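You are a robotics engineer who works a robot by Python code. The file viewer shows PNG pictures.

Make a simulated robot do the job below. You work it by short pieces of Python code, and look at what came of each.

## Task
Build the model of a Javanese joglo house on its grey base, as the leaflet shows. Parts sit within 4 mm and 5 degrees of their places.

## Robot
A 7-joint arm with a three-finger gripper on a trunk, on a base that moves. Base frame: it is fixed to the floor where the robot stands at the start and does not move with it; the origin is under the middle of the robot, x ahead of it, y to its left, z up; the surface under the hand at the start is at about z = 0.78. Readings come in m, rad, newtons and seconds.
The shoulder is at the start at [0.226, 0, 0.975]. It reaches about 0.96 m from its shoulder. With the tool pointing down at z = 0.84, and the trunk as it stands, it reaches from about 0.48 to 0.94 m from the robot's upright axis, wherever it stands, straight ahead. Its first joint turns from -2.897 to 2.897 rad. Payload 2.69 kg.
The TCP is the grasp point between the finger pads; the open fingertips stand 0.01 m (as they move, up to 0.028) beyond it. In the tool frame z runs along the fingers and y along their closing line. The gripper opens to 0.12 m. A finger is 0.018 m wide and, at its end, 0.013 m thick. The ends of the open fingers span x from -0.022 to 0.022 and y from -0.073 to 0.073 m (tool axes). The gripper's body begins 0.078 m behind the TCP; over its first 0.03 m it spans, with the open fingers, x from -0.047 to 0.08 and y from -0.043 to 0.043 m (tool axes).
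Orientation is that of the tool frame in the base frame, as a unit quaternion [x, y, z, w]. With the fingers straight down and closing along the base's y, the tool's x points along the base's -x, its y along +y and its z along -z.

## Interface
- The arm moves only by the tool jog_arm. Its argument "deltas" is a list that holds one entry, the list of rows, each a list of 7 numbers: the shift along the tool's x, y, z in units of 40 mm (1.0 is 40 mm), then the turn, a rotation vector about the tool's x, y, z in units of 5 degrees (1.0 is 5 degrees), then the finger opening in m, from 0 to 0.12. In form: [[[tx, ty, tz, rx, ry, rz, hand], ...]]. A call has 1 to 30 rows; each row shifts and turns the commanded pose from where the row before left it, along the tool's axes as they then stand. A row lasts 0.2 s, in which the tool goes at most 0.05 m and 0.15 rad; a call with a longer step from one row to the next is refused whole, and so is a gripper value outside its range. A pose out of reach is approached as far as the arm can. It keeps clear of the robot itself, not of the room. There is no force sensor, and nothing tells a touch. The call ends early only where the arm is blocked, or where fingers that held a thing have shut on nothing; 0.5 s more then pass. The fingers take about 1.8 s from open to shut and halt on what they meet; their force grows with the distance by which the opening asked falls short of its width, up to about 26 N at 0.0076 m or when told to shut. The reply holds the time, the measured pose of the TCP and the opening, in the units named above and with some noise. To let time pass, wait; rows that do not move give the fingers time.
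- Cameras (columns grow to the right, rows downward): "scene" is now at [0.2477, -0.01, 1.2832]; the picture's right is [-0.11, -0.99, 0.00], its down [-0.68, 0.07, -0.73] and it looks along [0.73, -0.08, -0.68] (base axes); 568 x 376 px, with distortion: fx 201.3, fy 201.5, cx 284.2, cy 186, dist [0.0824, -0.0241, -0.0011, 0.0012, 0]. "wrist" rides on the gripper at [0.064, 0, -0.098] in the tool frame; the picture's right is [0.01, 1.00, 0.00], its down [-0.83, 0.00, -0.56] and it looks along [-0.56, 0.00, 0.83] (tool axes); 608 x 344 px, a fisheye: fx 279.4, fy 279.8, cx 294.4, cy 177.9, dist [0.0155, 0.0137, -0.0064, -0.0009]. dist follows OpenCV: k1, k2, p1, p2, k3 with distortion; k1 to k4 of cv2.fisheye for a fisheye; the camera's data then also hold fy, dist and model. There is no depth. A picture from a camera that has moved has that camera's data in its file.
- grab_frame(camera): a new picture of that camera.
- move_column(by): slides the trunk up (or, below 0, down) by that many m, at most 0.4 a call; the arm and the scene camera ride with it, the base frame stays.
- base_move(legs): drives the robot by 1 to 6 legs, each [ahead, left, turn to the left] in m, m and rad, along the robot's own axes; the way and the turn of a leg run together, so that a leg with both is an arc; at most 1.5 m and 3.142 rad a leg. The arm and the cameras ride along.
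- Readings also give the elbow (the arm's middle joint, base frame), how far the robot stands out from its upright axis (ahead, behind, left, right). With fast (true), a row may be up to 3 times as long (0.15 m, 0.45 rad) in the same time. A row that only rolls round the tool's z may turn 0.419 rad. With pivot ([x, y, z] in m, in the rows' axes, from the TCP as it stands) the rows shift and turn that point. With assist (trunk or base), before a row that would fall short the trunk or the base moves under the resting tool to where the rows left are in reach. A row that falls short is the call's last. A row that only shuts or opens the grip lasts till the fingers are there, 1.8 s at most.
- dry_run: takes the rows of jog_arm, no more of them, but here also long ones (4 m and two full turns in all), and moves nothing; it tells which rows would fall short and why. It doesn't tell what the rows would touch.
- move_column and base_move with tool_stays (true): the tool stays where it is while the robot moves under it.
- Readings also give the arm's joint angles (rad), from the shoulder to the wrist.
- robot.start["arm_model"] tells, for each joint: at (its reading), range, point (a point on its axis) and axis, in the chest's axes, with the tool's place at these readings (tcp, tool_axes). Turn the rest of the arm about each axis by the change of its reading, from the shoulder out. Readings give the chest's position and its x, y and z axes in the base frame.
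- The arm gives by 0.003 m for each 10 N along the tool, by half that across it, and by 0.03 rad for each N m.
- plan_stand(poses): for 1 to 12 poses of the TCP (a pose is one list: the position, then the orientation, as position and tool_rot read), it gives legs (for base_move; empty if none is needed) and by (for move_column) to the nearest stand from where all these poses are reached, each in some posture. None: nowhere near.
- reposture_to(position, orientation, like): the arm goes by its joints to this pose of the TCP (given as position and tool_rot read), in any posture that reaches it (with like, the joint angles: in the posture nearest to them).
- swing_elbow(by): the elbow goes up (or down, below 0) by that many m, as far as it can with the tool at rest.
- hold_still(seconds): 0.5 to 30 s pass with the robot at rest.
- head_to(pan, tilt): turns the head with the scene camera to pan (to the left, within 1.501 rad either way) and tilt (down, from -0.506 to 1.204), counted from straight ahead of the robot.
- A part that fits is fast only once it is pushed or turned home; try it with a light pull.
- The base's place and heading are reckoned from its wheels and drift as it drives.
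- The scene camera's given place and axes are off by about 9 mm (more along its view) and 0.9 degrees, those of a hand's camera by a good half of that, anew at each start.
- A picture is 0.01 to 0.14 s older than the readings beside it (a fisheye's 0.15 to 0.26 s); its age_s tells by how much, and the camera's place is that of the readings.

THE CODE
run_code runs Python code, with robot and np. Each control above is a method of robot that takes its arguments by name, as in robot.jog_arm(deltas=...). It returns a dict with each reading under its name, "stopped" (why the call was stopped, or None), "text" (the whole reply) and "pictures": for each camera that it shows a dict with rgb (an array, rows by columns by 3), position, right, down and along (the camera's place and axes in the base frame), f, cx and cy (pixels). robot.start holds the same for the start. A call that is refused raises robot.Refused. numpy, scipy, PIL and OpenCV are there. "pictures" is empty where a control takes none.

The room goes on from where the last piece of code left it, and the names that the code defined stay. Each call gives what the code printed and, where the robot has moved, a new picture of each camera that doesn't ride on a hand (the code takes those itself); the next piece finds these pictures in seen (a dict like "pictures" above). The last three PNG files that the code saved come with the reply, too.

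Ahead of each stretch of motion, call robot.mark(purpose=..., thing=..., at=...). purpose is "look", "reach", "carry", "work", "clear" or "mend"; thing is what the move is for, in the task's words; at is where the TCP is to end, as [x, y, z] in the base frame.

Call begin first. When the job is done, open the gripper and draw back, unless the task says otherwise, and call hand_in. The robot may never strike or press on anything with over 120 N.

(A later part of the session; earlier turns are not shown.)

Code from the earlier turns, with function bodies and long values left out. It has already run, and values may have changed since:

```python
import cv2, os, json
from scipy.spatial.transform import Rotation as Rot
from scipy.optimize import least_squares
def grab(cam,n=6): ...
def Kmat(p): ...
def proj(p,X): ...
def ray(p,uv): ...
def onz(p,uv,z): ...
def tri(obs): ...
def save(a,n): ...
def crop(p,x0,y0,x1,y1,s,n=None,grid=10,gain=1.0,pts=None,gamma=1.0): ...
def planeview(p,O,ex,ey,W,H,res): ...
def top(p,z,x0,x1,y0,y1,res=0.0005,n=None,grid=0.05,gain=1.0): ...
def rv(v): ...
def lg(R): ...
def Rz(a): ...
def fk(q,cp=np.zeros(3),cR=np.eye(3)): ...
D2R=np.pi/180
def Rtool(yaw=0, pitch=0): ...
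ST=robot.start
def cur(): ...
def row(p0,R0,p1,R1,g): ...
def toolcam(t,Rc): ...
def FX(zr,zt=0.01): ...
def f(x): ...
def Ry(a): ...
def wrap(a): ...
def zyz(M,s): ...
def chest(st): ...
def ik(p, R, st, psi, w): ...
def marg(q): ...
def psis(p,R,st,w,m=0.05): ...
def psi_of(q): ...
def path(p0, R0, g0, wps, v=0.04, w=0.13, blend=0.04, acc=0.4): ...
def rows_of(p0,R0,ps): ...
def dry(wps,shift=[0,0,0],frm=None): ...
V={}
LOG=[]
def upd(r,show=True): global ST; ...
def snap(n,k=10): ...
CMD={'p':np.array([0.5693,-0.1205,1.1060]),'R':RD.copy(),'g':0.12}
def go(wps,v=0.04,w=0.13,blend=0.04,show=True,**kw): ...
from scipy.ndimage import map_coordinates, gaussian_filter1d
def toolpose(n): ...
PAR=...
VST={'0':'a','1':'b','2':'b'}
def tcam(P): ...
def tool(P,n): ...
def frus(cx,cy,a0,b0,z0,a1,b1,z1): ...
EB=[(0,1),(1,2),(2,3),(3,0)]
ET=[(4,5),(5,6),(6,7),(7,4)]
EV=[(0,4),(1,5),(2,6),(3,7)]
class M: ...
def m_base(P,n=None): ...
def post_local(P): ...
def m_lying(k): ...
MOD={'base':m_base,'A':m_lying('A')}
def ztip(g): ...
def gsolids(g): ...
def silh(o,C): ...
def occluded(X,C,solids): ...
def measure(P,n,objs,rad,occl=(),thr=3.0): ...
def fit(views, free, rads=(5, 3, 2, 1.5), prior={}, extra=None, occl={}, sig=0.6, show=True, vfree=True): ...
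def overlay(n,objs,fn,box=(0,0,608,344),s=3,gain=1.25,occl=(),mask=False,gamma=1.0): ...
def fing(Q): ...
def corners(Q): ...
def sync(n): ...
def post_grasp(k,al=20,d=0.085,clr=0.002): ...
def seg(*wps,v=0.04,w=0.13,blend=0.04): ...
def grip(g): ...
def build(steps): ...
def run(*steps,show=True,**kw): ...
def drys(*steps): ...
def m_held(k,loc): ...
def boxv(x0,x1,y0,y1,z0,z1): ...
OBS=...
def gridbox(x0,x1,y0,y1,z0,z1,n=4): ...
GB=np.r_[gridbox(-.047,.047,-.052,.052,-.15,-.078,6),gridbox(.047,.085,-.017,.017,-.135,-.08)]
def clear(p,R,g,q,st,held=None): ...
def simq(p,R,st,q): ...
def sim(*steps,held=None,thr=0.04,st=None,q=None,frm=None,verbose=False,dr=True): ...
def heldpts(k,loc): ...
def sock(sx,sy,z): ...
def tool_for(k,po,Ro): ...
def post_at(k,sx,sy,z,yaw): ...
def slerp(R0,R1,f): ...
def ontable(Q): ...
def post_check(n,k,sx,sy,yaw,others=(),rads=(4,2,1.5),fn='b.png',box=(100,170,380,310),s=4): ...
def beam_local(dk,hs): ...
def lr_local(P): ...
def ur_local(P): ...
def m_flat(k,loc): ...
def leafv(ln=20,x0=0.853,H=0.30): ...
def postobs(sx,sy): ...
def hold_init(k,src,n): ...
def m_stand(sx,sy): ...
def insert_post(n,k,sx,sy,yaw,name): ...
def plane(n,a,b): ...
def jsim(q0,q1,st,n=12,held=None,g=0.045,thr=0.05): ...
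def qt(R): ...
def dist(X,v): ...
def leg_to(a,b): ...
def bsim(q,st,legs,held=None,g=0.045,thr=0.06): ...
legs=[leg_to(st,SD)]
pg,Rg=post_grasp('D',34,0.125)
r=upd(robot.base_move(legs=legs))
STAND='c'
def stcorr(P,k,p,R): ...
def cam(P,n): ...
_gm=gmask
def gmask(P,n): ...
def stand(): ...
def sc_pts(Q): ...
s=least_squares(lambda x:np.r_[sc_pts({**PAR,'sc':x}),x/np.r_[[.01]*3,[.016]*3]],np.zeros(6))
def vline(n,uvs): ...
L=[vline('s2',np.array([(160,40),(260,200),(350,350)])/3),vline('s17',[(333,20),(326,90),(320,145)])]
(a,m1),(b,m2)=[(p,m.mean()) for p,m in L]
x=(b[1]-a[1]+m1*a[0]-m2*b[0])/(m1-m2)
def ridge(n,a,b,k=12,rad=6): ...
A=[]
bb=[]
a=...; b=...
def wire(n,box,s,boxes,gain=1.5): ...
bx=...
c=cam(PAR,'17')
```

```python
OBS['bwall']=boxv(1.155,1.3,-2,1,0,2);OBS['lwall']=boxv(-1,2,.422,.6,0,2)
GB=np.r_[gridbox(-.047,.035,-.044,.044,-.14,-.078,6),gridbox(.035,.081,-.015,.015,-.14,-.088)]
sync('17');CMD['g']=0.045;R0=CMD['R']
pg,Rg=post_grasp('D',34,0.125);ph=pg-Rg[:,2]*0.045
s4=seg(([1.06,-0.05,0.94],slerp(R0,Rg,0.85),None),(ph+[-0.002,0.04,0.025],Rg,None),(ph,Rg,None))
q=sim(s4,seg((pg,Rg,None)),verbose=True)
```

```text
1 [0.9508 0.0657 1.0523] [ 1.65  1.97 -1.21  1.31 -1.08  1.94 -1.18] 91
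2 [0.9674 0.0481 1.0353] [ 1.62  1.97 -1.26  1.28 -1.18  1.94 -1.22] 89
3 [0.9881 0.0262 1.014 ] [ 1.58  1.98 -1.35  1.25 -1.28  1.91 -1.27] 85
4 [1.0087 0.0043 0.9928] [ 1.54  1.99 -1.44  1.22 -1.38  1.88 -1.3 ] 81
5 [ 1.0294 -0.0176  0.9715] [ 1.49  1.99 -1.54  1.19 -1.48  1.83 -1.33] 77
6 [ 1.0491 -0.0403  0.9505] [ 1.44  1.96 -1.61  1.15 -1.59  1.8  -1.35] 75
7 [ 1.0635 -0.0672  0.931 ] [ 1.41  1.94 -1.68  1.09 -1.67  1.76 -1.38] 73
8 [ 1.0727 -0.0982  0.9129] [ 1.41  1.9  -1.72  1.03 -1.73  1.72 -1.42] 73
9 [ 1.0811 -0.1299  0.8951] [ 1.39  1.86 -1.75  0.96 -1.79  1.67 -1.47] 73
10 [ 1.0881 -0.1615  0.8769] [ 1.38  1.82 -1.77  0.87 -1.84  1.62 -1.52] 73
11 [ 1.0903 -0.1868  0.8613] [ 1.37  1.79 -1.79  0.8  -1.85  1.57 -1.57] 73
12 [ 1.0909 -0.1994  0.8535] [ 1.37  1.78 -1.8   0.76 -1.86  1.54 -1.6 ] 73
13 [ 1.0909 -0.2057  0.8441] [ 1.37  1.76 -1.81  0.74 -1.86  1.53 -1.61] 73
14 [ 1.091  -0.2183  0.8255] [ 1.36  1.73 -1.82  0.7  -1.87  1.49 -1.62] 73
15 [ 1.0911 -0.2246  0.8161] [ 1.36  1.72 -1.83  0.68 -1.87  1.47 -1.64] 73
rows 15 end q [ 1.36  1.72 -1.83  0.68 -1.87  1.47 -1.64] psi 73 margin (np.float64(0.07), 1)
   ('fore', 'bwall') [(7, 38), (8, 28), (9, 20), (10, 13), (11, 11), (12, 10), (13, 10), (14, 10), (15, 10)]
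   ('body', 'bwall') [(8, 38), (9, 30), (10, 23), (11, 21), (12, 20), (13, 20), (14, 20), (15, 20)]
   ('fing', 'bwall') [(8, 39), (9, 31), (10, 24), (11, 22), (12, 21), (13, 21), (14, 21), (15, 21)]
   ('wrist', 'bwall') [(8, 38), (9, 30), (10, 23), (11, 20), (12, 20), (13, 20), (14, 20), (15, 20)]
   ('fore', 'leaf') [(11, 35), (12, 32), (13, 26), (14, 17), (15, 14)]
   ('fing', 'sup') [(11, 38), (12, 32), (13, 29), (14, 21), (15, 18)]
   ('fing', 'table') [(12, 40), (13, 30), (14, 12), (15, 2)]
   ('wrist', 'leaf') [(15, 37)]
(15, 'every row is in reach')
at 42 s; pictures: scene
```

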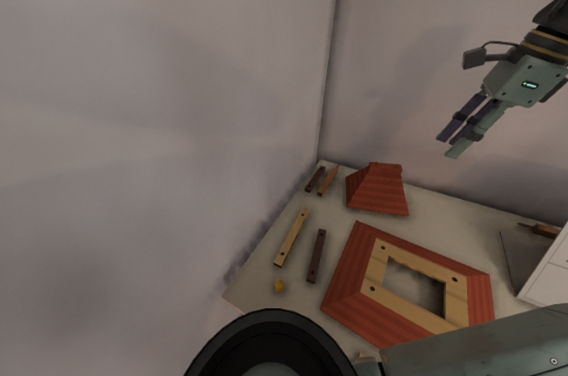

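```python
ph=pg-Rg[:,2]*0.05+[-0.002,0,0]
s4=seg(([1.055,-0.05,0.94],slerp(R0,Rg,0.85),None),(ph+[-0.003,0.04,0.025],Rg,None),(ph,Rg,None),v=0.035)
run(s4);snap('18');VST['18']='c';PAR['D0']=PAR['D'].copy()
fit({'18':['D']},['D'],rads=(8,5,3,1.5),prior={'D':(PAR['D0'],np.array([.002,.002,.008]))},sig=0.3)
overlay('18',['D'],'a.png',s=3,gain=1.5);crop(V['s18'],430,110,568,290,6,'b.png',grid=0,gain=1.8)
```

```text
stopped None | t 44.9 p [ 1.0878 -0.2043  0.8592] g 0.0451 q [ 1.372  1.787 -1.803  0.771 -1.848  1.552 -1.593] psi 73 elbow [0.7278, -0.028, 1.0466] base [0.2668, 0.0673, 0.595] chest [0.3704, 0.1401, 0.9742] fk-p [ 0.1076  0.8231 -0.7295] [-0.0262 -0.1102 -0.1185]
 rows 13 err mm [-1.1 -7.7  1.6] deg [ 0.03  0.08 -0.51]
{('18', 'D'): (62, 0.17)}
  D [1089.5 -370.5 1568.7] +- [1.1 1.1 2.8]
  v18 [ 1.   0.8 -0.6  0.5  0.2  2.6] +- [1.  1.  0.4 1.6 2.8 2.8]
at 45 s; pictures: scene, a.png, b.png
```

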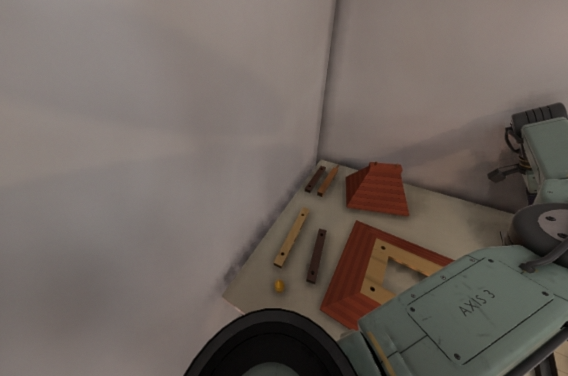

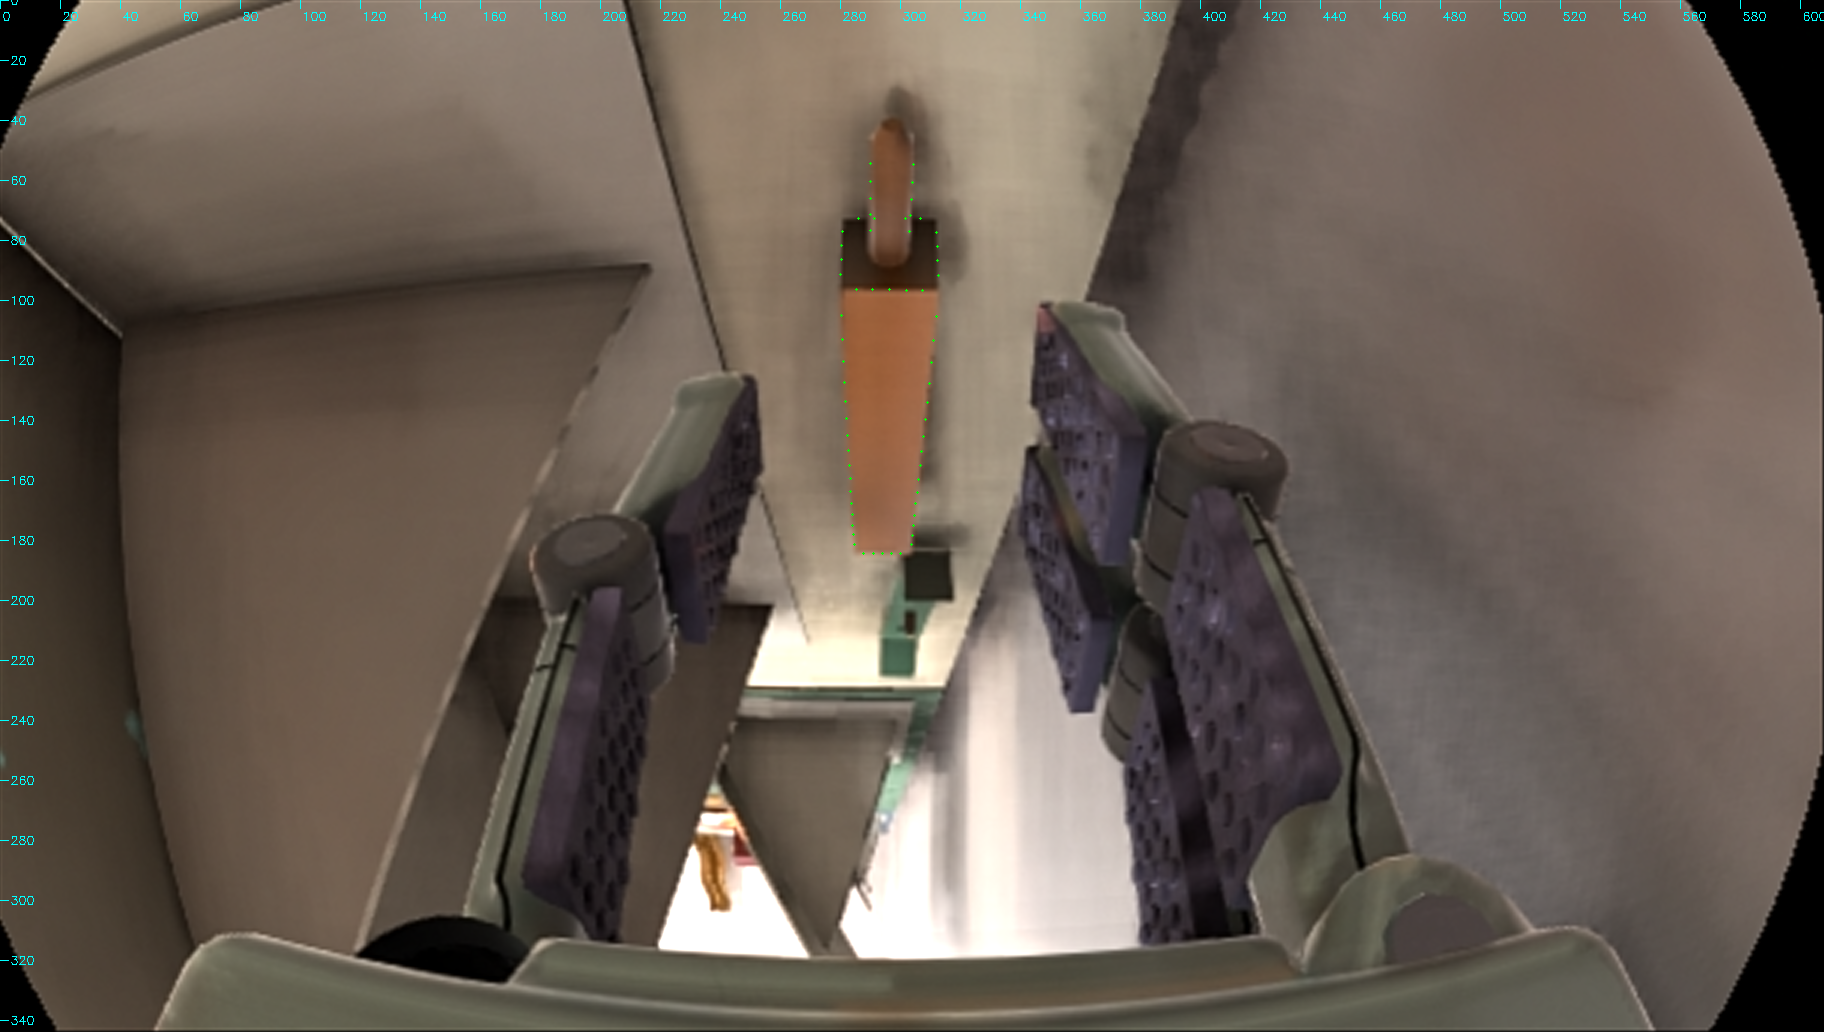

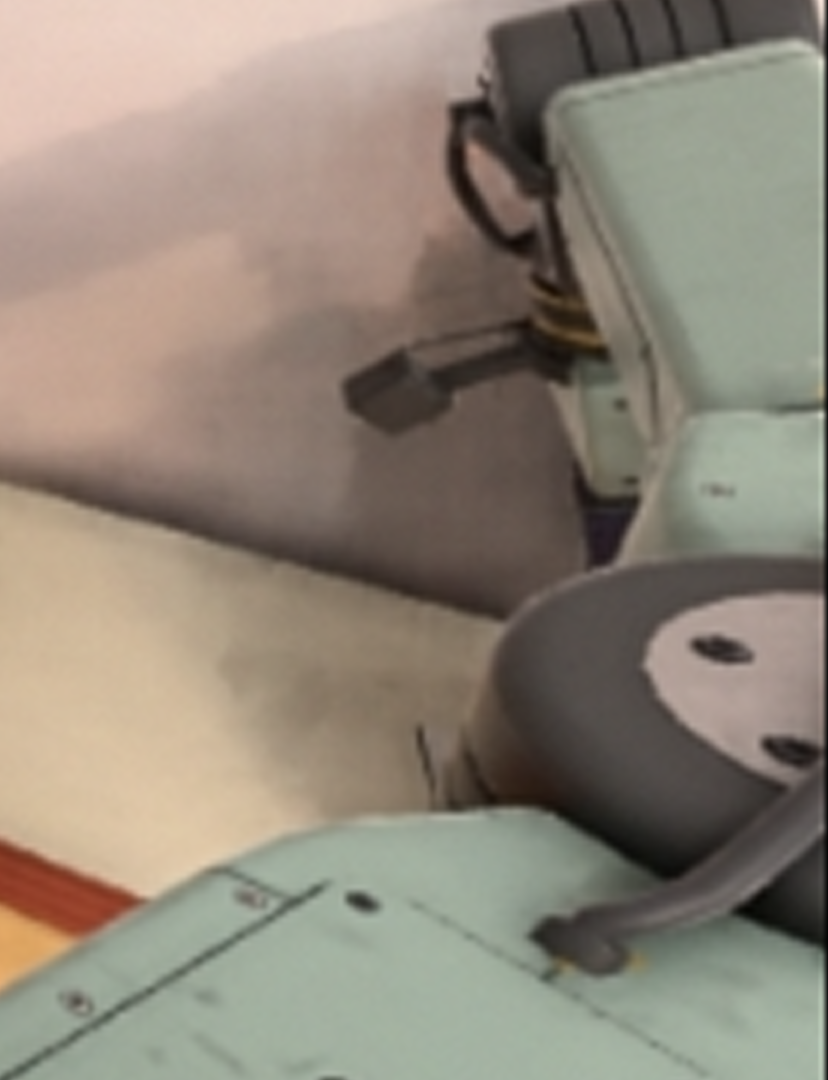

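```python
def cur(): return stcorr(PAR,STAND,ST['position'],Rot.from_quat(ST['tool_rot']).as_matrix())
def upd(r,show=True):
    global ST
    ST=r;LOG.append({k:v for k,v in r.items() if k!='pictures'})
    if show: q=np.array(r['joint angles']);print('stopped',r['stopped'],'| t',r['time'],'p',cur()[0],'g',r['gripper_width'],'q',q,'psi %.0f'%psi_of(q),'elbow',r['elbow'],'stand',np.round(stand(),4))
    return r
pg,Rg=post_grasp('D',33,0.124,clr=0.0015);sync('18')
sim(seg((pg,Rg,0.04),v=0.022))
run(seg((pg,Rg,0.04),v=0.022),grip(0.0))
snap('19');VST['19']='c';PAR['D1']=PAR['D'].copy()
fit({'19':['D']},['D'],rads=(5,3,1.5),prior={'D':(PAR['D1'],np.array([.001,.001,.005]))},sig=0.3)
hold_init('hD','D','19');print(PAR['hD'])
overlay('19',['hD'],'a.png',box=(180,20,420,310),s=4,gain=1.3)
```

```text
rows 5 end q [ 1.35  1.71 -1.83  0.64 -1.85  1.47 -1.66] psi 73 margin (np.float64(0.39), 1)
   ('fing', 'table') [(1, 40), (2, 30), (3, 17), (4, 7), (5, 2)]
   ('body', 'bwall') [(1, 21), (2, 21), (3, 21), (4, 21), (5, 21)]
   ('fing', 'bwall') [(1, 22), (2, 23), (3, 24), (4, 24), (5, 25)]
   ('fore', 'bwall') [(1, 11), (2, 10), (3, 10), (4, 10), (5, 10)]
   ('wrist', 'bwall') [(1, 20), (2, 20), (3, 20), (4, 20), (5, 20)]
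   ('fore', 'leaf') [(1, 30), (2, 23), (3, 16), (4, 11), (5, 8)]
   ('fing', 'sup') [(1, 31), (2, 28), (3, 23), (4, 20), (5, 18)]
   ('wrist', 'leaf') [(5, 36)]
(5, 'every row is in reach')
stopped None | t 47.2 p [ 1.0882 -0.2288  0.817 ] g 0.02 q [ 1.361  1.716 -1.824  0.667 -1.861  1.473 -1.644] psi 74 elbow [0.7318, -0.0285, 1.0218] stand [0.2647 0.0675 0.6044 0.9742]
 rows 6 err mm [-1.5  0.2  1.4] deg [-0.2  -0.16  0.09]
{('19', 'D'): (42, 0.15)}
  D [1089.2 -369.7 1572.9] +- [0.8 0.8 2.6]
  v19 [ 0.4 -1.2 -0.8 -1.9 -0.2 -1.2] +- [0.8 0.8 0.3 1.4 2.9 2.5]
[-0.102   0.0003  0.0999  0.0017  0.5817 -0.004 ]
at 47 s; pictures: scene, a.png
```

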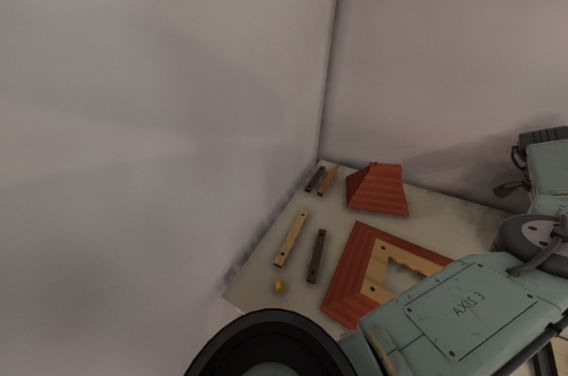

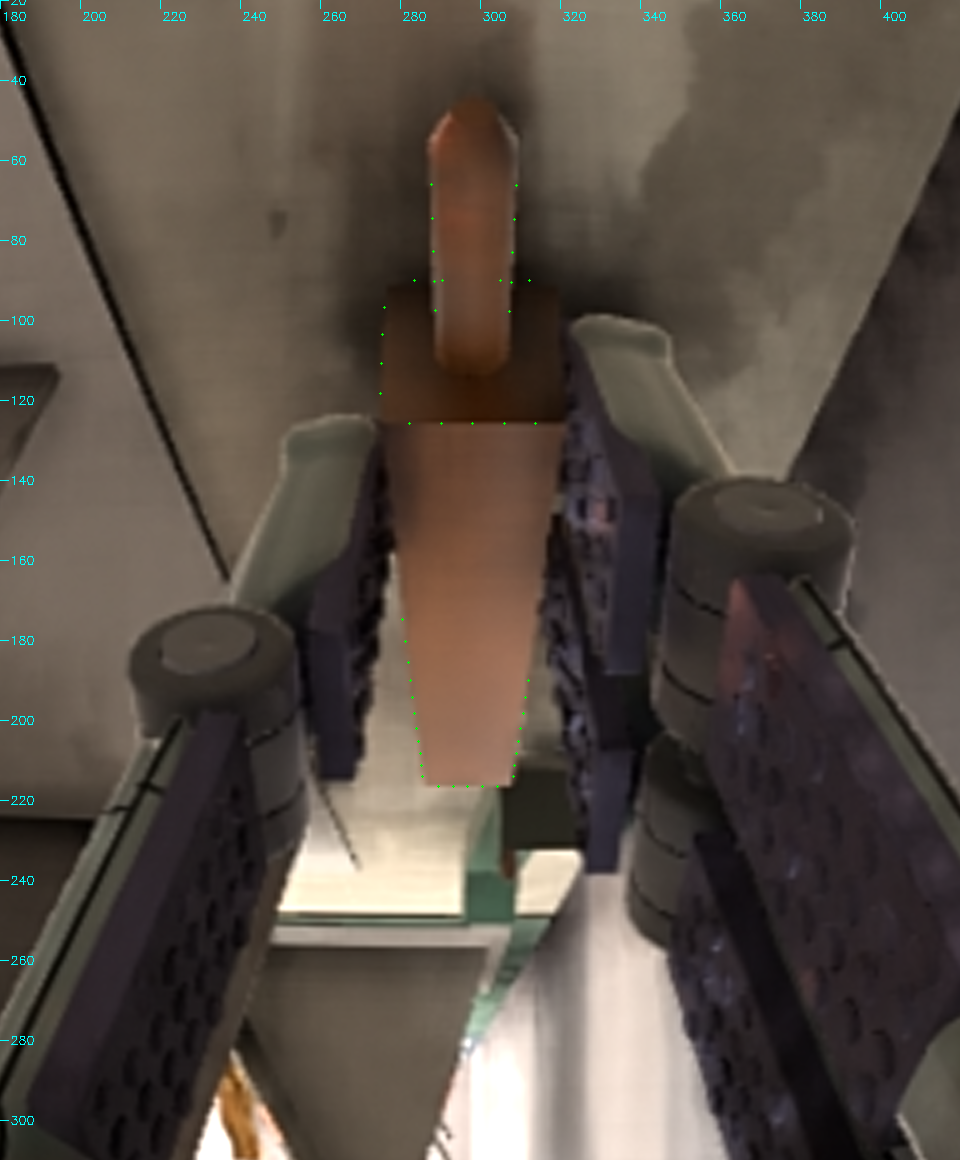

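```python
def xf(a,b,p,R):
    # pose seen from stand a, put at stand b
    M_=Rz(b[2]-a[2]);return M_@(np.array(p)-[a[0],a[1],0])+[b[0],b[1],b[3]-a[3]],M_@R
sync('19');R0=CMD['R'];p0=CMD['p'];st=stand();SF=[0.01,-0.035,19*D2R,st[3]];H=heldpts('hD',post_local)
ph,Rh=post_at('hD',1,1,0.058,-180);pe,Re=post_at('hD',1,1,0.026,-180);print(ph)
pm,Rm=xf(SF,st,[0.715,-0.165,1.04],Rtool(-172,-50));print(pm)
s1=seg((p0+[0,0.012,0.025],None,None),([1.075,-0.09,0.89],slerp(R0,Rm,0.04),None),([1.0,0.01,1.0],slerp(R0,Rm,0.45),None),(pm,Rm,None),blend=0.05)
q=sim(s1,held=H,verbose=True);legs=[leg_to(st,SF)];print(legs)
p,R,st2=bsim(q,st,legs,held=H,g=0.02)
s2=seg((ph+[0,0,0.02],Rh,None),(pe,Re,None))
sim(s2,st=st2,q=q,frm=(p,R,0),held=H,verbose=True)
print(dry([(a[0],R0 if a[1] is None else a[1]) for a in s1[1]]+[xf(SF,st,ph+[0,0,.02],Rh),xf(SF,st,pe,Re),xf(SF,st,pe+[-.055,0,.03],Re)]))
```

```text
[ 0.7087 -0.2203  0.9768]
[0.9786 0.1323 1.04  ]
1 [ 1.089  -0.2226  0.8304] [ 1.36  1.74 -1.82  0.68 -1.86  1.5  -1.64] 74
2 [ 1.0869 -0.1989  0.8482] [ 1.38  1.77 -1.8   0.78 -1.84  1.55 -1.58] 74
3 [ 1.0829 -0.1619  0.8624] [ 1.41  1.81 -1.77  0.91 -1.82  1.6  -1.48] 74
4 [ 1.0786 -0.1253  0.8767] [ 1.41  1.85 -1.75  1.   -1.78  1.65 -1.39] 74
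5 [ 1.0716 -0.0945  0.8926] [ 1.43  1.88 -1.72  1.08 -1.73  1.69 -1.3 ] 74
6 [ 1.0609 -0.0715  0.9106] [ 1.47  1.9  -1.65  1.15 -1.67  1.71 -1.2 ] 76
7 [ 1.0477 -0.0537  0.93  ] [ 1.53  1.93 -1.58  1.22 -1.59  1.72 -1.09] 78
8 [ 1.0345 -0.036   0.9494] [ 1.59  1.94 -1.51  1.28 -1.51  1.72 -0.97] 80
9 [ 1.0213 -0.0183  0.9688] [ 1.65  1.95 -1.43  1.35 -1.44  1.7  -0.86] 82
10 [ 1.0089 -0.0008  0.9871] [ 1.7   1.96 -1.36  1.42 -1.38  1.67 -0.74] 84
11 [1.0004 0.0161 1.    ] [ 1.76  1.95 -1.3   1.48 -1.33  1.63 -0.62] 86
12 [0.9961 0.0325 1.0073] [ 1.8   1.93 -1.26  1.54 -1.3   1.57 -0.5 ] 88
13 [0.9933 0.0486 1.0126] [ 1.84  1.9  -1.21  1.61 -1.28  1.51 -0.38] 90
14 [0.9904 0.0647 1.0179] [ 1.87  1.87 -1.17  1.68 -1.29  1.43 -0.26] 92
15 [0.9876 0.0808 1.0231] [ 1.9   1.84 -1.14  1.76 -1.3   1.36 -0.13] 94
16 [0.9848 0.0969 1.0284] [ 1.93  1.8  -1.1   1.84 -1.34  1.29  0.01] 96
17 [0.982  0.113  1.0337] [ 1.96  1.78 -1.09  1.92 -1.38  1.19  0.16] 96
18 [0.9797 0.1258 1.0379] [ 1.98  1.77 -1.09  1.98 -1.42  1.12  0.29] 96
19 [0.9786 0.1323 1.04  ] [ 1.99  1.76 -1.08  2.02 -1.46  1.08  0.35] 96
rows 19 end q [ 1.99  1.76 -1.08  2.02 -1.46  1.08  0.35] psi 96 margin (np.float64(0.21), 9)
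   ('fing', 'table') [(1, 17), (2, 35)]
   ('held', 'table') [(1, 15), (2, 32)]
   ('body', 'bwall') [(1, 22), (2, 24), (3, 28), (4, 32), (5, 38)]
   ('fing', 'bwall') [(1, 31), (2, 33), (3, 37)]
   ('fore', 'bwall') [(1, 11), (2, 14), (3, 18), (4, 23), (5, 32)]
   ('wrist', 'bwall') [(1, 21), (2, 23), (3, 28), (4, 33)]
   ('fore', 'leaf') [(1, 12), (2, 28)]
   ('fing', 'sup') [(1, 33), (2, 40)]
   ('held', 'sup') [(5, 34), (6, 35)]
   ('held', 'uroof') [(16, 34), (17, 20), (18, 11), (19, 7)]
(19, 'every row is in reach')
[[-0.2743704044418351, 0.02346675733355762, -0.27280449289588615]]
base end [ 0.01  -0.035  0.332  0.974] tcp [ 0.7151 -0.1651  1.0401]
   ('held', 'uroof') [(1, 36)]
1 [ 0.7138 -0.1764  1.0312] [ 2.02  1.74 -1.1   2.04 -1.5   1.05  0.37] 96
2 [ 0.7112 -0.199   1.0135] [ 2.08  1.7  -1.15  2.08 -1.59  0.98  0.42] 96
3 [ 0.7089 -0.218   0.9869] [ 2.12  1.66 -1.21  2.12 -1.7   0.91  0.47] 96
4 [ 0.7087 -0.2203  0.9592] [ 2.13  1.62 -1.27  2.15 -1.77  0.88  0.49] 96
5 [ 0.7087 -0.2203  0.9448] [ 2.14  1.6  -1.3   2.17 -1.81  0.86  0.5 ] 96
rows 5 end q [ 2.14  1.6  -1.3   2.17 -1.81  0.86  0.5 ] psi 96 margin (np.float64(0.4), 5)
   ('held', 'hbase') [(3, 19), (4, -9), (5, -23)]
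   ('held', 'table') [(5, 27)]
every row is in reach
at 47 s; pictures: scene
```

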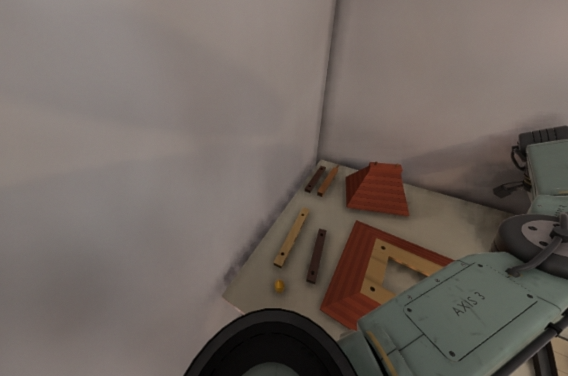

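```python
SF=[0.01,-0.05,18*D2R,st[3]]
pm,Rm=xf(SF,st,[0.672,-0.195,1.04],Rtool(-172,-48));print(pm)
s1=seg((p0+[0,0.014,0.022],None,None),([1.077,-0.085,0.89],slerp(R0,Rm,0.04),None),([0.99,0.01,0.99],slerp(R0,Rm,0.45),None),(pm,Rm,None),blend=0.05)
q=sim(s1,held=H);legs=[leg_to(st,SF)];print(legs)
p,R,st2=bsim(q,st,legs,held=H,g=0.02)
sim(s2,st=st2,q=q,frm=(p,R,0),held=H)
print(dry([(a[0],R0 if a[1] is None else a[1]) for a in s1[1]]+[xf(SF,st,ph+[0,0,.02],Rh),xf(SF,st,pe,Re),xf(SF,st,pe+[-.055,0,.03],Re)]))
```

```text
[0.9405 0.118  1.04  ]
rows 19 end q [ 2.08  1.74 -1.03  2.08 -1.38  1.14  0.31] psi 98 margin (np.float64(0.22), 9)
   ('fing', 'table') [(1, 16), (2, 33)]
   ('held', 'table') [(1, 14), (2, 29)]
   ('body', 'bwall') [(1, 22), (2, 24), (3, 27), (4, 30), (5, 36)]
   ('fing', 'bwall') [(1, 31), (2, 33), (3, 36), (4, 39)]
   ('fore', 'bwall') [(1, 11), (2, 13), (3, 17), (4, 21), (5, 29)]
   ('wrist', 'bwall') [(1, 21), (2, 23), (3, 27), (4, 31), (5, 38)]
   ('fore', 'leaf') [(1, 13), (2, 30)]
   ('fing', 'sup') [(1, 32), (2, 40)]
   ('held', 'sup') [(5, 36), (6, 37)]
(19, 'every row is in reach')
[[-0.28135039153927877, 0.007587362331749952, -0.2902577854158295]]
base end [ 0.01  -0.05   0.314  0.974] tcp [ 0.6721 -0.1951  1.0401]
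rows 5 end q [ 2.1   1.57 -1.28  2.21 -1.86  0.92  0.56] psi 98 margin (np.float64(0.36), 5)
   ('held', 'hbase') [(3, 17), (4, -10), (5, -23)]
   ('held', 'table') [(5, 27)]
every row is in reach
at 47 s; pictures: scene
```

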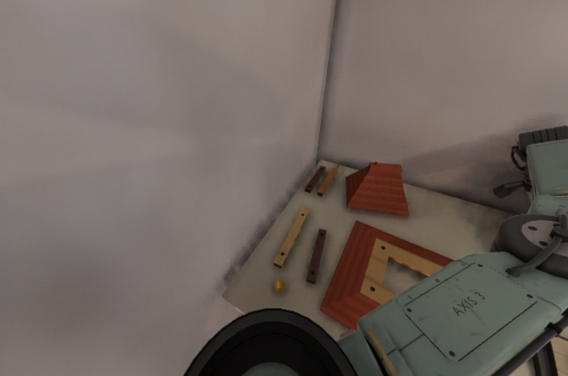

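```python
def drive(legs,k,n,**kw):
    global STAND
    PAR['st'+k]=PAR.get('st'+STAND,np.zeros(3)).copy();STAND=k
    r=upd(robot.base_move(legs=legs,**kw))
    if r['stopped']: print(r['text'])
    snap(n);VST[n]=k;sync(n)
def register(n,objs,occl=(),free=(),rads=(10,6,4,2,1.5),sobjs=None):
    k='st'+VST[n];pr={k:(PAR[k].copy(),np.array([.01,.01,.02]))}
    if sobjs: fit({'s'+n:sobjs},[k],rads=(4,3,2),prior=pr,vfree=False,show=False)
    for h in free: pr[h]=(PAR[h].copy(),np.r_[[.001]*3,[.004,.01,.01]])
    fit({n:list(objs)+list(free)},[k]+list(free),rads=rads,sig=0.3,prior=pr,occl={n:occl});sync(n)
robot.mark(purpose='carry',thing='third post to the far left socket',at=pe.tolist())
run(s1);drive(legs,'d','20')
register('20',['base','FR','NR','LR'],free=['hD'],sobjs=['LR','S1','S2','C','L1'])
overlay('20',['base','FR','NR','LR','hD'],'a.png',s=2.5)
```

```text
stopped None | t 51.5 p [0.9406 0.1165 1.0428] g 0.02 q [ 2.042  1.691 -0.995  2.072 -1.419  1.206  0.328] psi 102 elbow [0.5273, -0.155, 1.0385] stand [0.2647 0.0675 0.6044 0.9743]
 rows 19 err mm [ 0.2 -1.5  2.8] deg [ 0.14  0.25 -0.14]
stopped None | t 53.7 p [ 0.6742 -0.1959  1.0418] g 0.02 q [ 2.042  1.691 -0.995  2.072 -1.419  1.208  0.326] psi 102 elbow [0.197, -0.3319, 1.038] stand [ 0.0127 -0.0494  0.31    0.9746]
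{('20', 'base'): (122, 0.11), ('20', 'FR'): (68, 0.13), ('20', 'NR'): (24, 0.25), ('20', 'LR'): (297, 0.12), ('20', 'hD'): (46, 0.11)}
  std [ 2.1  6.6 13.1] +- [1.2 1.2 3. ]
  hD [-102.9    0.3  101.     1.3  578.4   -4.2] +- [0.3 0.1 0.3 3.7 1.5 1. ]
  v20 [-0.   0.1 -0.2 -1.8 -2.7  0.1] +- [1.2 1.2 0.1 0.3 0.4 3. ]
at 54 s; pictures: scene, a.png
```

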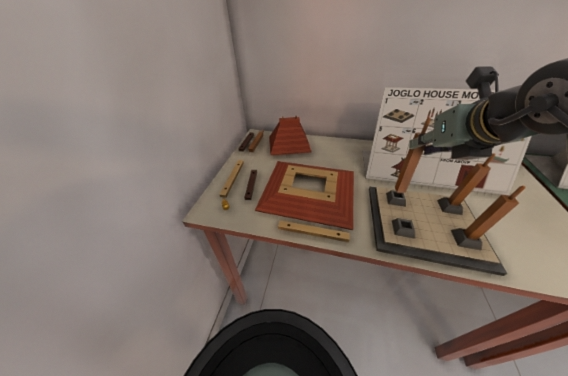

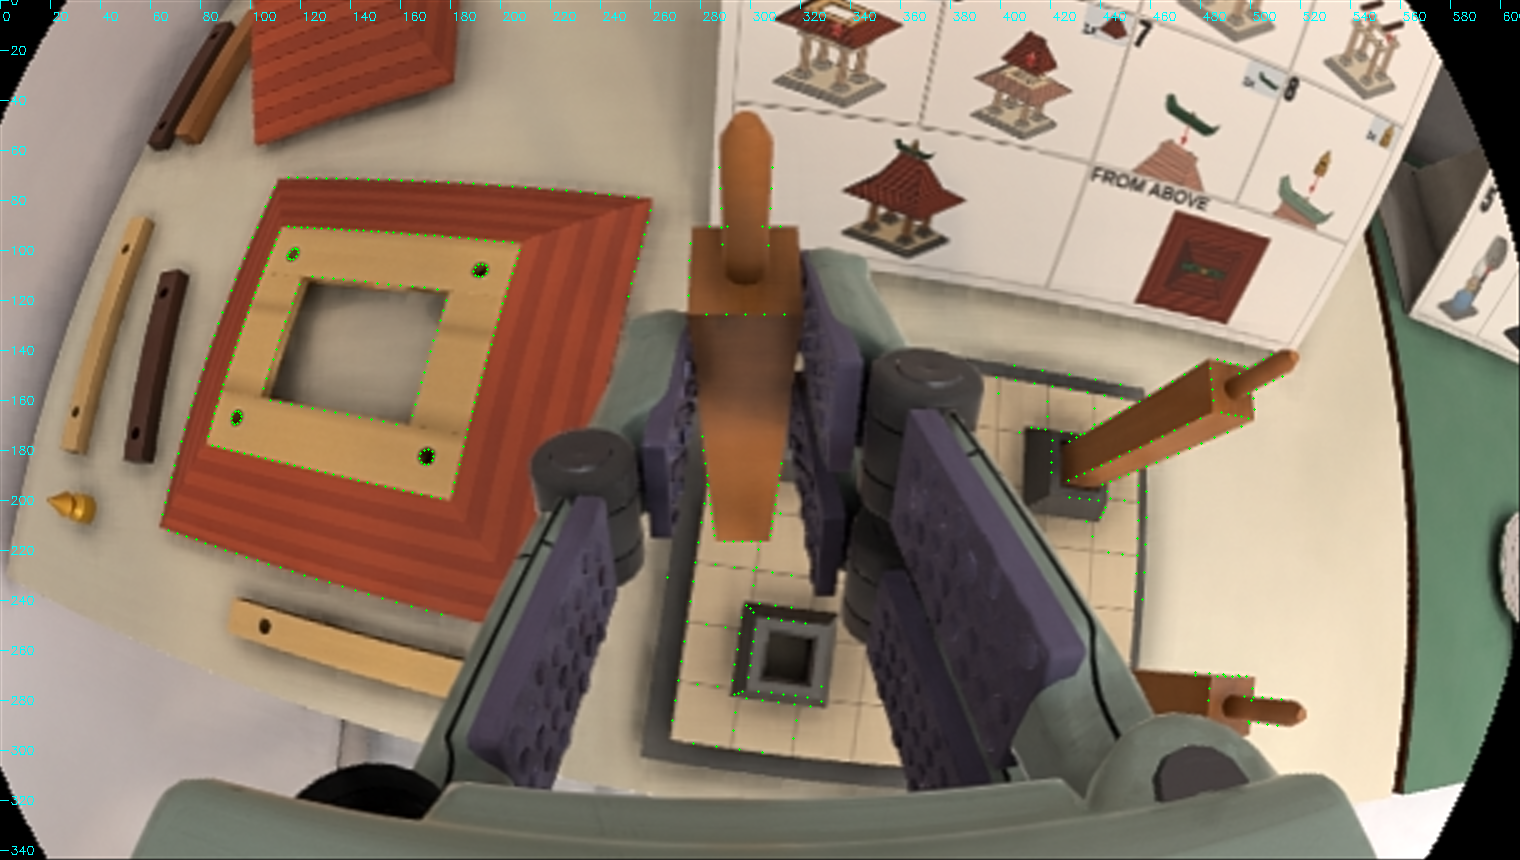

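```python
def post_check(n,k,sx,sy,yaw,others=(),rads=(4,2,1.5),fn='b.png',box=(160,120,440,310),s=4):
    snap(n);VST[n]=STAND;h0=PAR[k].copy()
    fit({n:['base',k]+list(others)},[k],rads=rads,prior={k:(h0,np.r_[[.0005]*3,[.004,.005,.01]])},sig=0.3)
    p,R=tool(PAR,n);print('foot-socket top mm',((p+R@PAR[k][:3]-sock(sx,sy,0.0496))*1000).round(1),'deg',(lg(R@rv(PAR[k][3:])@Rtool(yaw+PAR['base'][2]/D2R,-90).T)/D2R).round(2))
    if fn: overlay(n,['base',k]+list(others),fn,box=box,s=s)
ph,Rh=post_at('hD',1,1,0.056,-180)
run(seg((ph+[0,0,0.02],Rh,None),(ph,Rh,None),v=0.03))
post_check('21','hD',1,1,-180,others=['FR','NR','LR'])
```

```text
stopped None | t 55.2 p [ 0.7076 -0.2176  0.9762] g 0.02 q [ 2.072  1.555 -1.182  2.176 -1.794  1.002  0.511] psi 102 elbow [0.188, -0.3401, 0.9821] stand [ 0.0111 -0.0478  0.3139  0.9746]
 rows 5 err mm [-0.2  2.7  0.2] deg [0.18 0.14 0.1 ]
{('21', 'base'): (83, 0.15), ('21', 'hD'): (46, 0.08), ('21', 'FR'): (64, 0.11), ('21', 'NR'): (7, 0.15), ('21', 'LR'): (298, 0.16)}
  hD [-103.     0.3  101.     1.4  577.7   -4.1] +- [0.2 0.1 0.3 3.7 1.3 1. ]
  v21 [-1.4 -2.2  0.5 -0.9 -2.7 -1.7] +- [0.1 0.1 0.1 0.3 0.4 0.2]
foot-socket top mm [-1.4 -0.1  6.7] deg [0.14 0.06 0.05]
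at 55 s; pictures: scene, b.png
```

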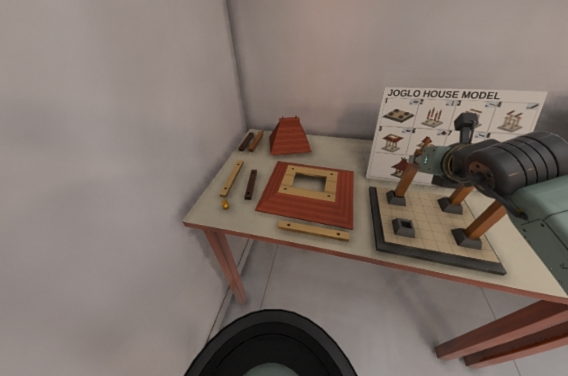

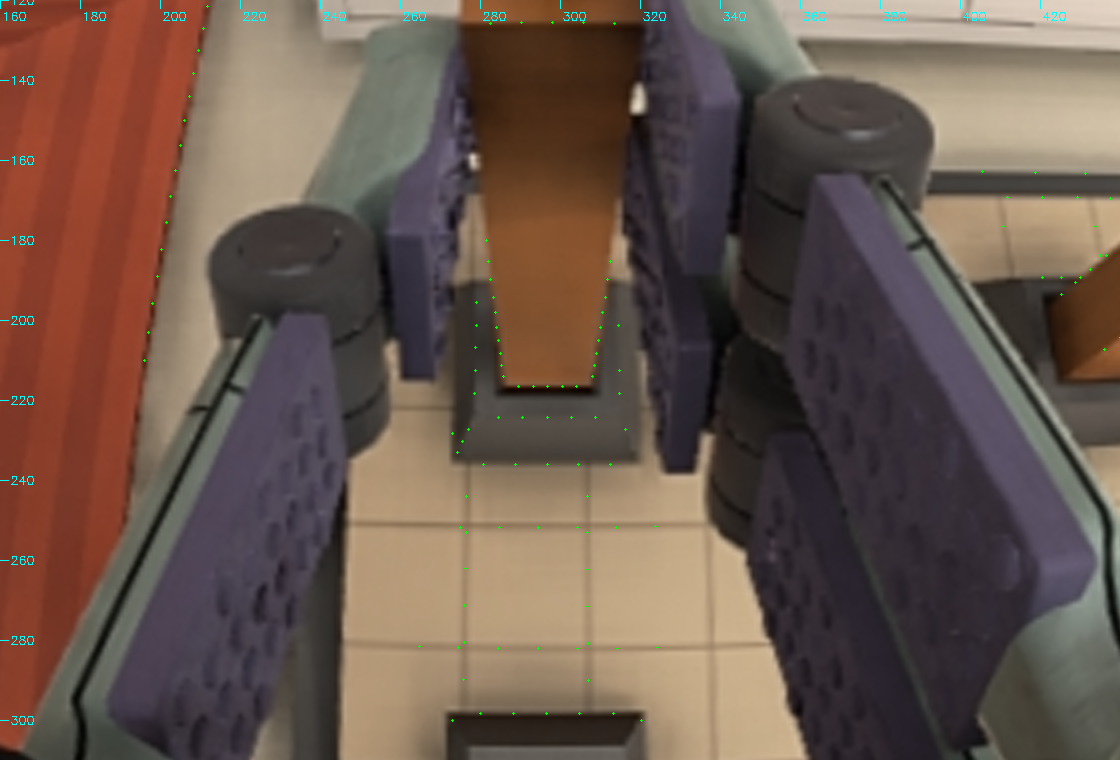

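```python
insert_post('21','hD',1,1,-180,'third')
post_check('22','hD',1,1,-180,others=['FR','NR','LR'],rads=(5,3,1.5),box=(0,0,608,344),s=2)
```

```text
stopped None | t 57.3 p [ 0.7088 -0.2201  0.9532] g 0.02 q [ 2.08   1.517 -1.229  2.197 -1.852  0.983  0.518] psi 102 elbow [0.1857, -0.3392, 0.9648] stand [ 0.0111 -0.0478  0.3139  0.9745]
 rows 9 err mm [1.  0.2 0.6] deg [0.28 0.08 0.41]
{('22', 'base'): (96, 0.13), ('22', 'hD'): (37, 0.12), ('22', 'FR'): (67, 0.12), ('22', 'NR'): (9, 0.17), ('22', 'LR'): (303, 0.17)}
  hD [-103.1    0.3  101.     1.3  576.6   -3.8] +- [0.3 0.1 0.4 3.7 2.5 1. ]
  v22 [-1.5 -0.2 -1.2 -2.5 -0.9 -4.1] +- [0.  0.1 0.1 0.2 0.4 0.2]
foot-socket top mm [ -0.6   0.3 -18.3] deg [0.12 0.14 0.06]
at 57 s; pictures: scene, b.png
```

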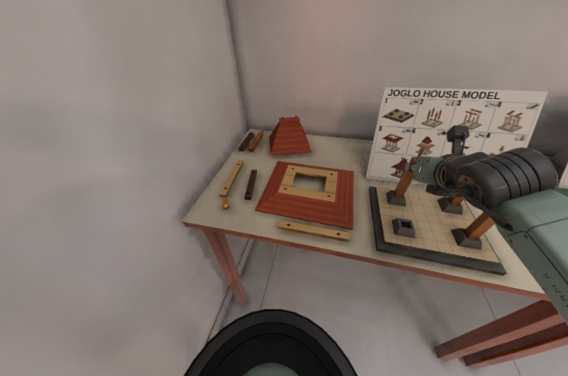

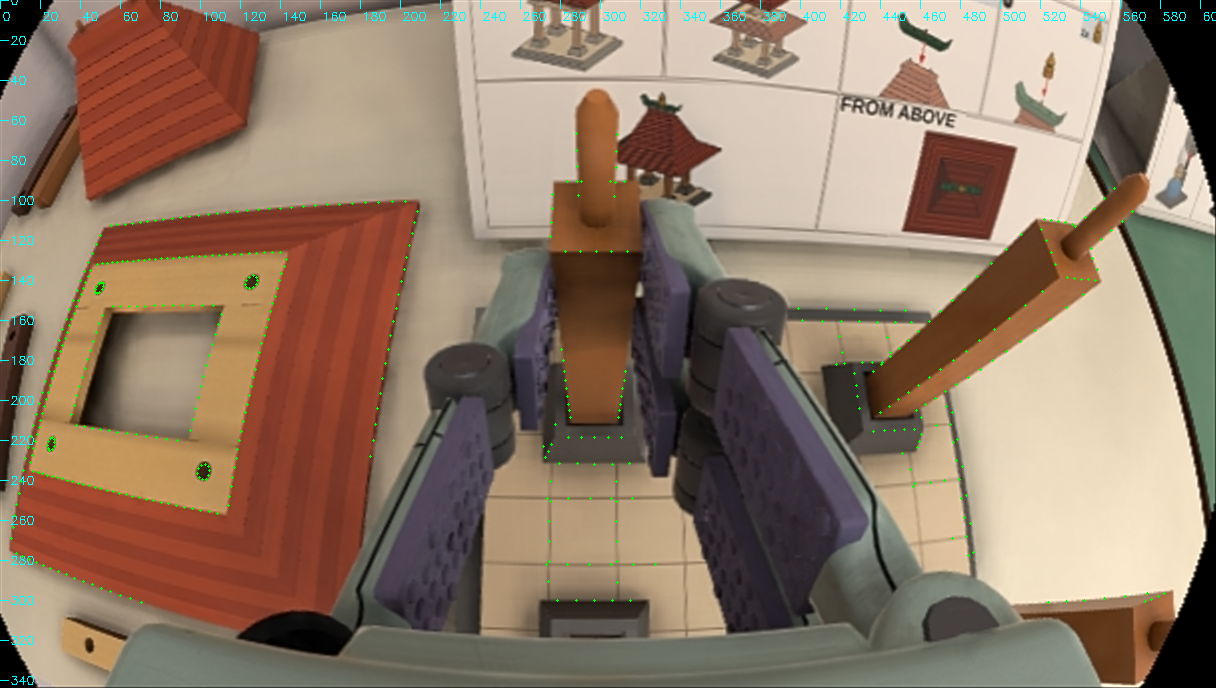

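```python
run(seg((CMD['p']-[0,0,0.006],None,None),v=0.008))
post_check('23','hD',1,1,-180,others=['FR','NR','LR'],rads=(5,3,1.5),fn=None)
```

```text
stopped None | t 58.0 p [ 0.7065 -0.2189  0.9503] g 0.02 q [ 2.084  1.51  -1.236  2.203 -1.861  0.977  0.518] psi 102 elbow [0.1869, -0.3369, 0.9661] stand [ 0.0099 -0.0469  0.3139  0.9747]
 rows 2 err mm [-1.2  1.4  3.7] deg [ 0.23 -0.07  0.26]
{('23', 'base'): (97, 0.14), ('23', 'hD'): (37, 0.13), ('23', 'FR'): (65, 0.12), ('23', 'NR'): (8, 0.07), ('23', 'LR'): (303, 0.15)}
  hD [-103.2    0.3  100.9    1.1  576.    -3.7] +- [0.3 0.1 0.4 3.7 2.5 1. ]
  v23 [ 0.5 -1.5  0.2 -2.4  1.8 -2.8] +- [0.  0.1 0.1 0.2 0.4 0.2]
foot-socket top mm [ -0.6   0.2 -19.6] deg [0.1  0.14 0.08]
at 58 s; pictures: scene
```

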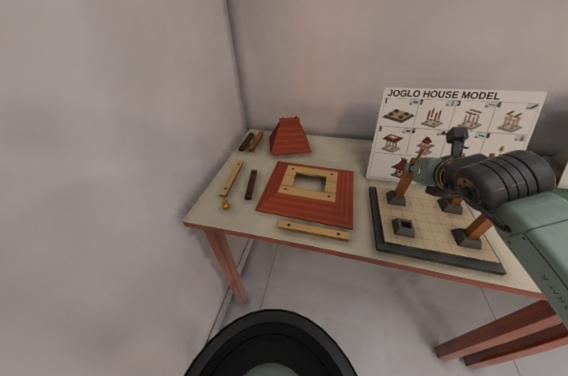

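```python
run(seg((CMD['p']-[0,0,0.0035],None,None),v=0.006))
post_check('24','hD',1,1,-180,others=['FR','NR','LR'],rads=(5,3,1.5),fn=None)
a=[crop(V['20'],55,40,85,70,16,grid=0,gain=1.5),crop(V['s20'],385,175,415,205,16,grid=0,gain=2),crop(V['s17'],305,178,335,208,16,grid=0,gain=2)];save(np.hstack(a),'a.png')
```

```text
stopped None | t 58.6 p [ 0.7061 -0.2186  0.9501] g 0.02 q [ 2.086  1.506 -1.237  2.206 -1.869  0.974  0.52 ] psi 102 elbow [0.1843, -0.3397, 0.9633] stand [ 0.0096 -0.0469  0.3139  0.9748]
 rows 2 err mm [-1.6  1.7  7. ] deg [ 0.08 -0.33  0.3 ]
{('24', 'base'): (96, 0.17), ('24', 'hD'): (37, 0.13), ('24', 'FR'): (65, 0.13), ('24', 'NR'): (10, 0.09), ('24', 'LR'): (304, 0.15)}
  hD [-103.2    0.3  100.9    0.9  575.6   -3.6] +- [0.3 0.1 0.4 3.7 2.5 1. ]
  v24 [ 0.1 -1.5  0.  -1.1  1.1 -2.4] +- [0.  0.1 0.1 0.2 0.4 0.2]
foot-socket top mm [ -0.6   0.1 -19.6] deg [ 0.05 -0.16  0.09]
at 59 s; pictures: scene, a.png
```

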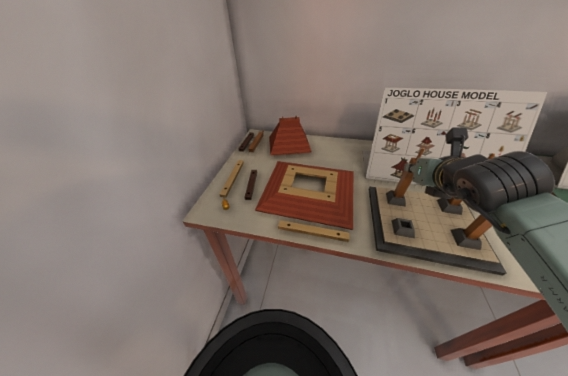

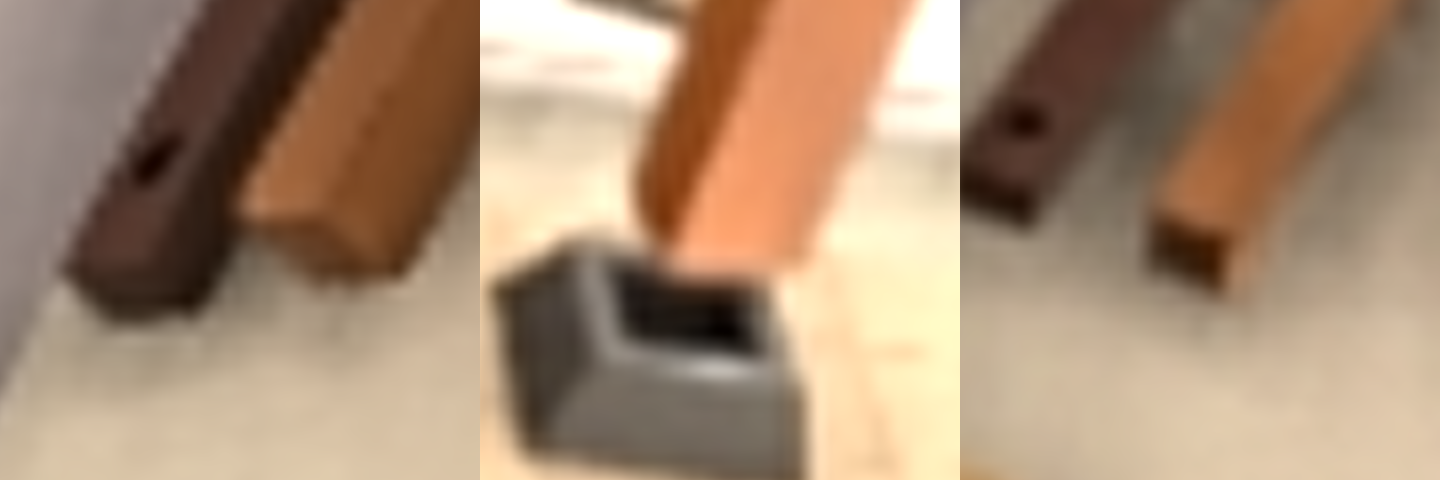

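```python
run(seg((CMD['p']+[0,0,0.0105],None,None),v=0.008))
post_check('25','hD',1,1,-180,others=['FR','NR','LR'],rads=(5,3,1.5),fn=None)
```

```text
stopped None | t 59.6 p [ 0.7088 -0.2199  0.9528] g 0.02 q [ 2.079  1.517 -1.227  2.196 -1.85   0.984  0.517] psi 102 elbow [0.1882, -0.3353, 0.9659] stand [ 0.0104 -0.047   0.3139  0.9744]
 rows 3 err mm [ 1.   0.4 -0.8] deg [0.23 0.18 0.26]
{('25', 'base'): (96, 0.17), ('25', 'hD'): (39, 0.13), ('25', 'FR'): (63, 0.15), ('25', 'NR'): (6, 0.07), ('25', 'LR'): (303, 0.15)}
  hD [-103.1    0.3  100.7    0.9  575.4   -3.4] +- [0.3 0.1 0.4 3.7 2.5 1. ]
  v25 [-0.5 -0.9 -0.8 -2.   0.6 -2.7] +- [0.  0.1 0.1 0.2 0.4 0.2]
foot-socket top mm [ -0.3   0.1 -17.7] deg [0.14 0.35 0.04]
at 60 s; pictures: scene
```

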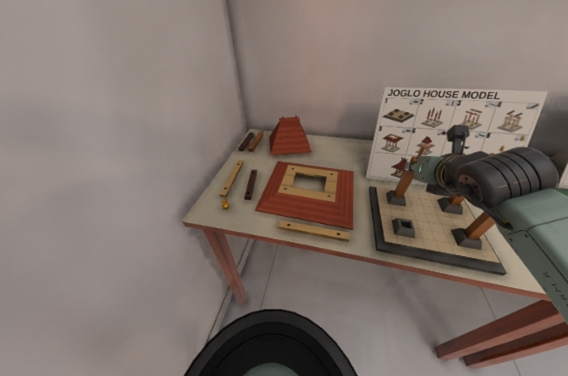

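```python
p1,R1=post_at('hD',1,1,0.030,-180);p1[:2]=CMD['p'][:2]
run(seg((p1+[0,0,0.03],None,None),v=0.02),seg((p1-[0,0,0.0065],None,None),v=0.008),grip(0.0),grip(0.0),seg((p1+[0,0,0.003],None,None),v=0.008))
post_check('26','hD',1,1,-180,others=['FR','NR','LR'],rads=(5,3,1.5),fn=None)
```

```text
stopped None | t 63.0 p [ 0.7086 -0.2199  0.9523] g 0.02 q [ 2.082  1.525 -1.232  2.197 -1.848  0.974  0.52 ] psi 102 elbow [0.1853, -0.3336, 0.9695] stand [ 0.0103 -0.0471  0.3139  0.9741]
 rows 15 err mm [ 0.8  0.4 -0.6] deg [0.18 0.08 0.1 ]
{('26', 'base'): (97, 0.11), ('26', 'hD'): (38, 0.1), ('26', 'FR'): (64, 0.12), ('26', 'NR'): (5, 0.03), ('26', 'LR'): (303, 0.16)}
  hD [-102.9    0.2  100.4    0.4  575.6   -2.5] +- [0.3 0.1 0.4 3.7 2.5 1. ]
  v26 [-0.4 -1.1 -1.7 -1.2 -0.5 -1.1] +- [0.  0.1 0.1 0.2 0.4 0.2]
foot-socket top mm [ -0.1   0.2 -18.6] deg [0.2  0.19 0.03]
at 63 s; pictures: scene
```

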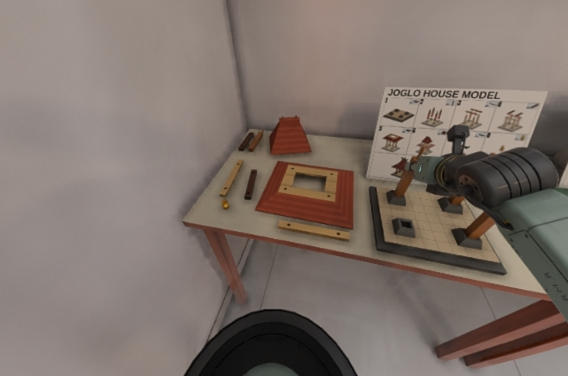

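```python
OBS['FL']=postobs(1,1);st=stand();p0=CMD['p']-[0,0,0.004];R0=CMD['R'];legs=[[0.215,0,0]]
SC=[st[0]+.215*np.cos(st[2]),st[1]+.215*np.sin(st[2]),st[2],st[3]]
pg,Rg=post_grasp('C',14,0.07);ph=pg-Rg[:,2]*0.028;print(pg)
pm,Rm=xf(SC,st,[0.93,0.315,0.92],Rtool(180,-8));print(pm)
s1=seg((p0,None,None),v=0.01);s2=grip(0.045);pr=p0+[-0.055,0,0.03];s3=seg((pr,None,None))
s4=seg(([0.645,-0.10,0.98],slerp(R0,Rm,0.25),None),(pm,Rm,None),v=0.045,blend=0.08)
q=sim(s1,s2,s3,s4);p,R,st2=bsim(q,st,legs)
s5=seg((ph+[-0.01,0,0.02],Rg,0.031),(ph,Rg,None),(pg,Rg,None))
sim(s5,st=st2,q=q,frm=(p,R,0.045))
```

```text
[1.0145 0.3245 0.8131]
[0.7255 0.2486 0.92  ]
rows 18 end q [ 0.73  2.05 -1.56  1.62 -1.22  1.51  1.2 ] psi 69 margin (np.float64(0.08), 12)
   ('fing', 'FL') [(1, -1), (2, -1), (3, 13), (4, 27), (5, 40), (6, 39)]
(19, 'every row is in reach')
base end [0.215 0.019 0.314 0.974] tcp [0.9302 0.315  0.9201]
   ('fore', 'lwall') [(9, 59), (10, 52)]
rows 6 end q [ 0.38  1.75 -1.73  0.84 -1.16  1.75  0.79] psi 77 margin (np.float64(0.15), 1)
   ('body', 'bwall') [(4, 30), (5, 24), (6, 28)]
   ('fore', 'bwall') [(4, 31), (5, 25), (6, 28)]
   ('fing', 'uroof') [(4, 38), (5, 27), (6, 28)]
   ('fing', 'S2') [(4, 35), (5, 9), (6, 7)]
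   ('fing', 'table') [(5, 17), (6, 3)]
   ('wrist', 'bwall') [(5, 35), (6, 38)]
at 63 s; pictures: scene
```

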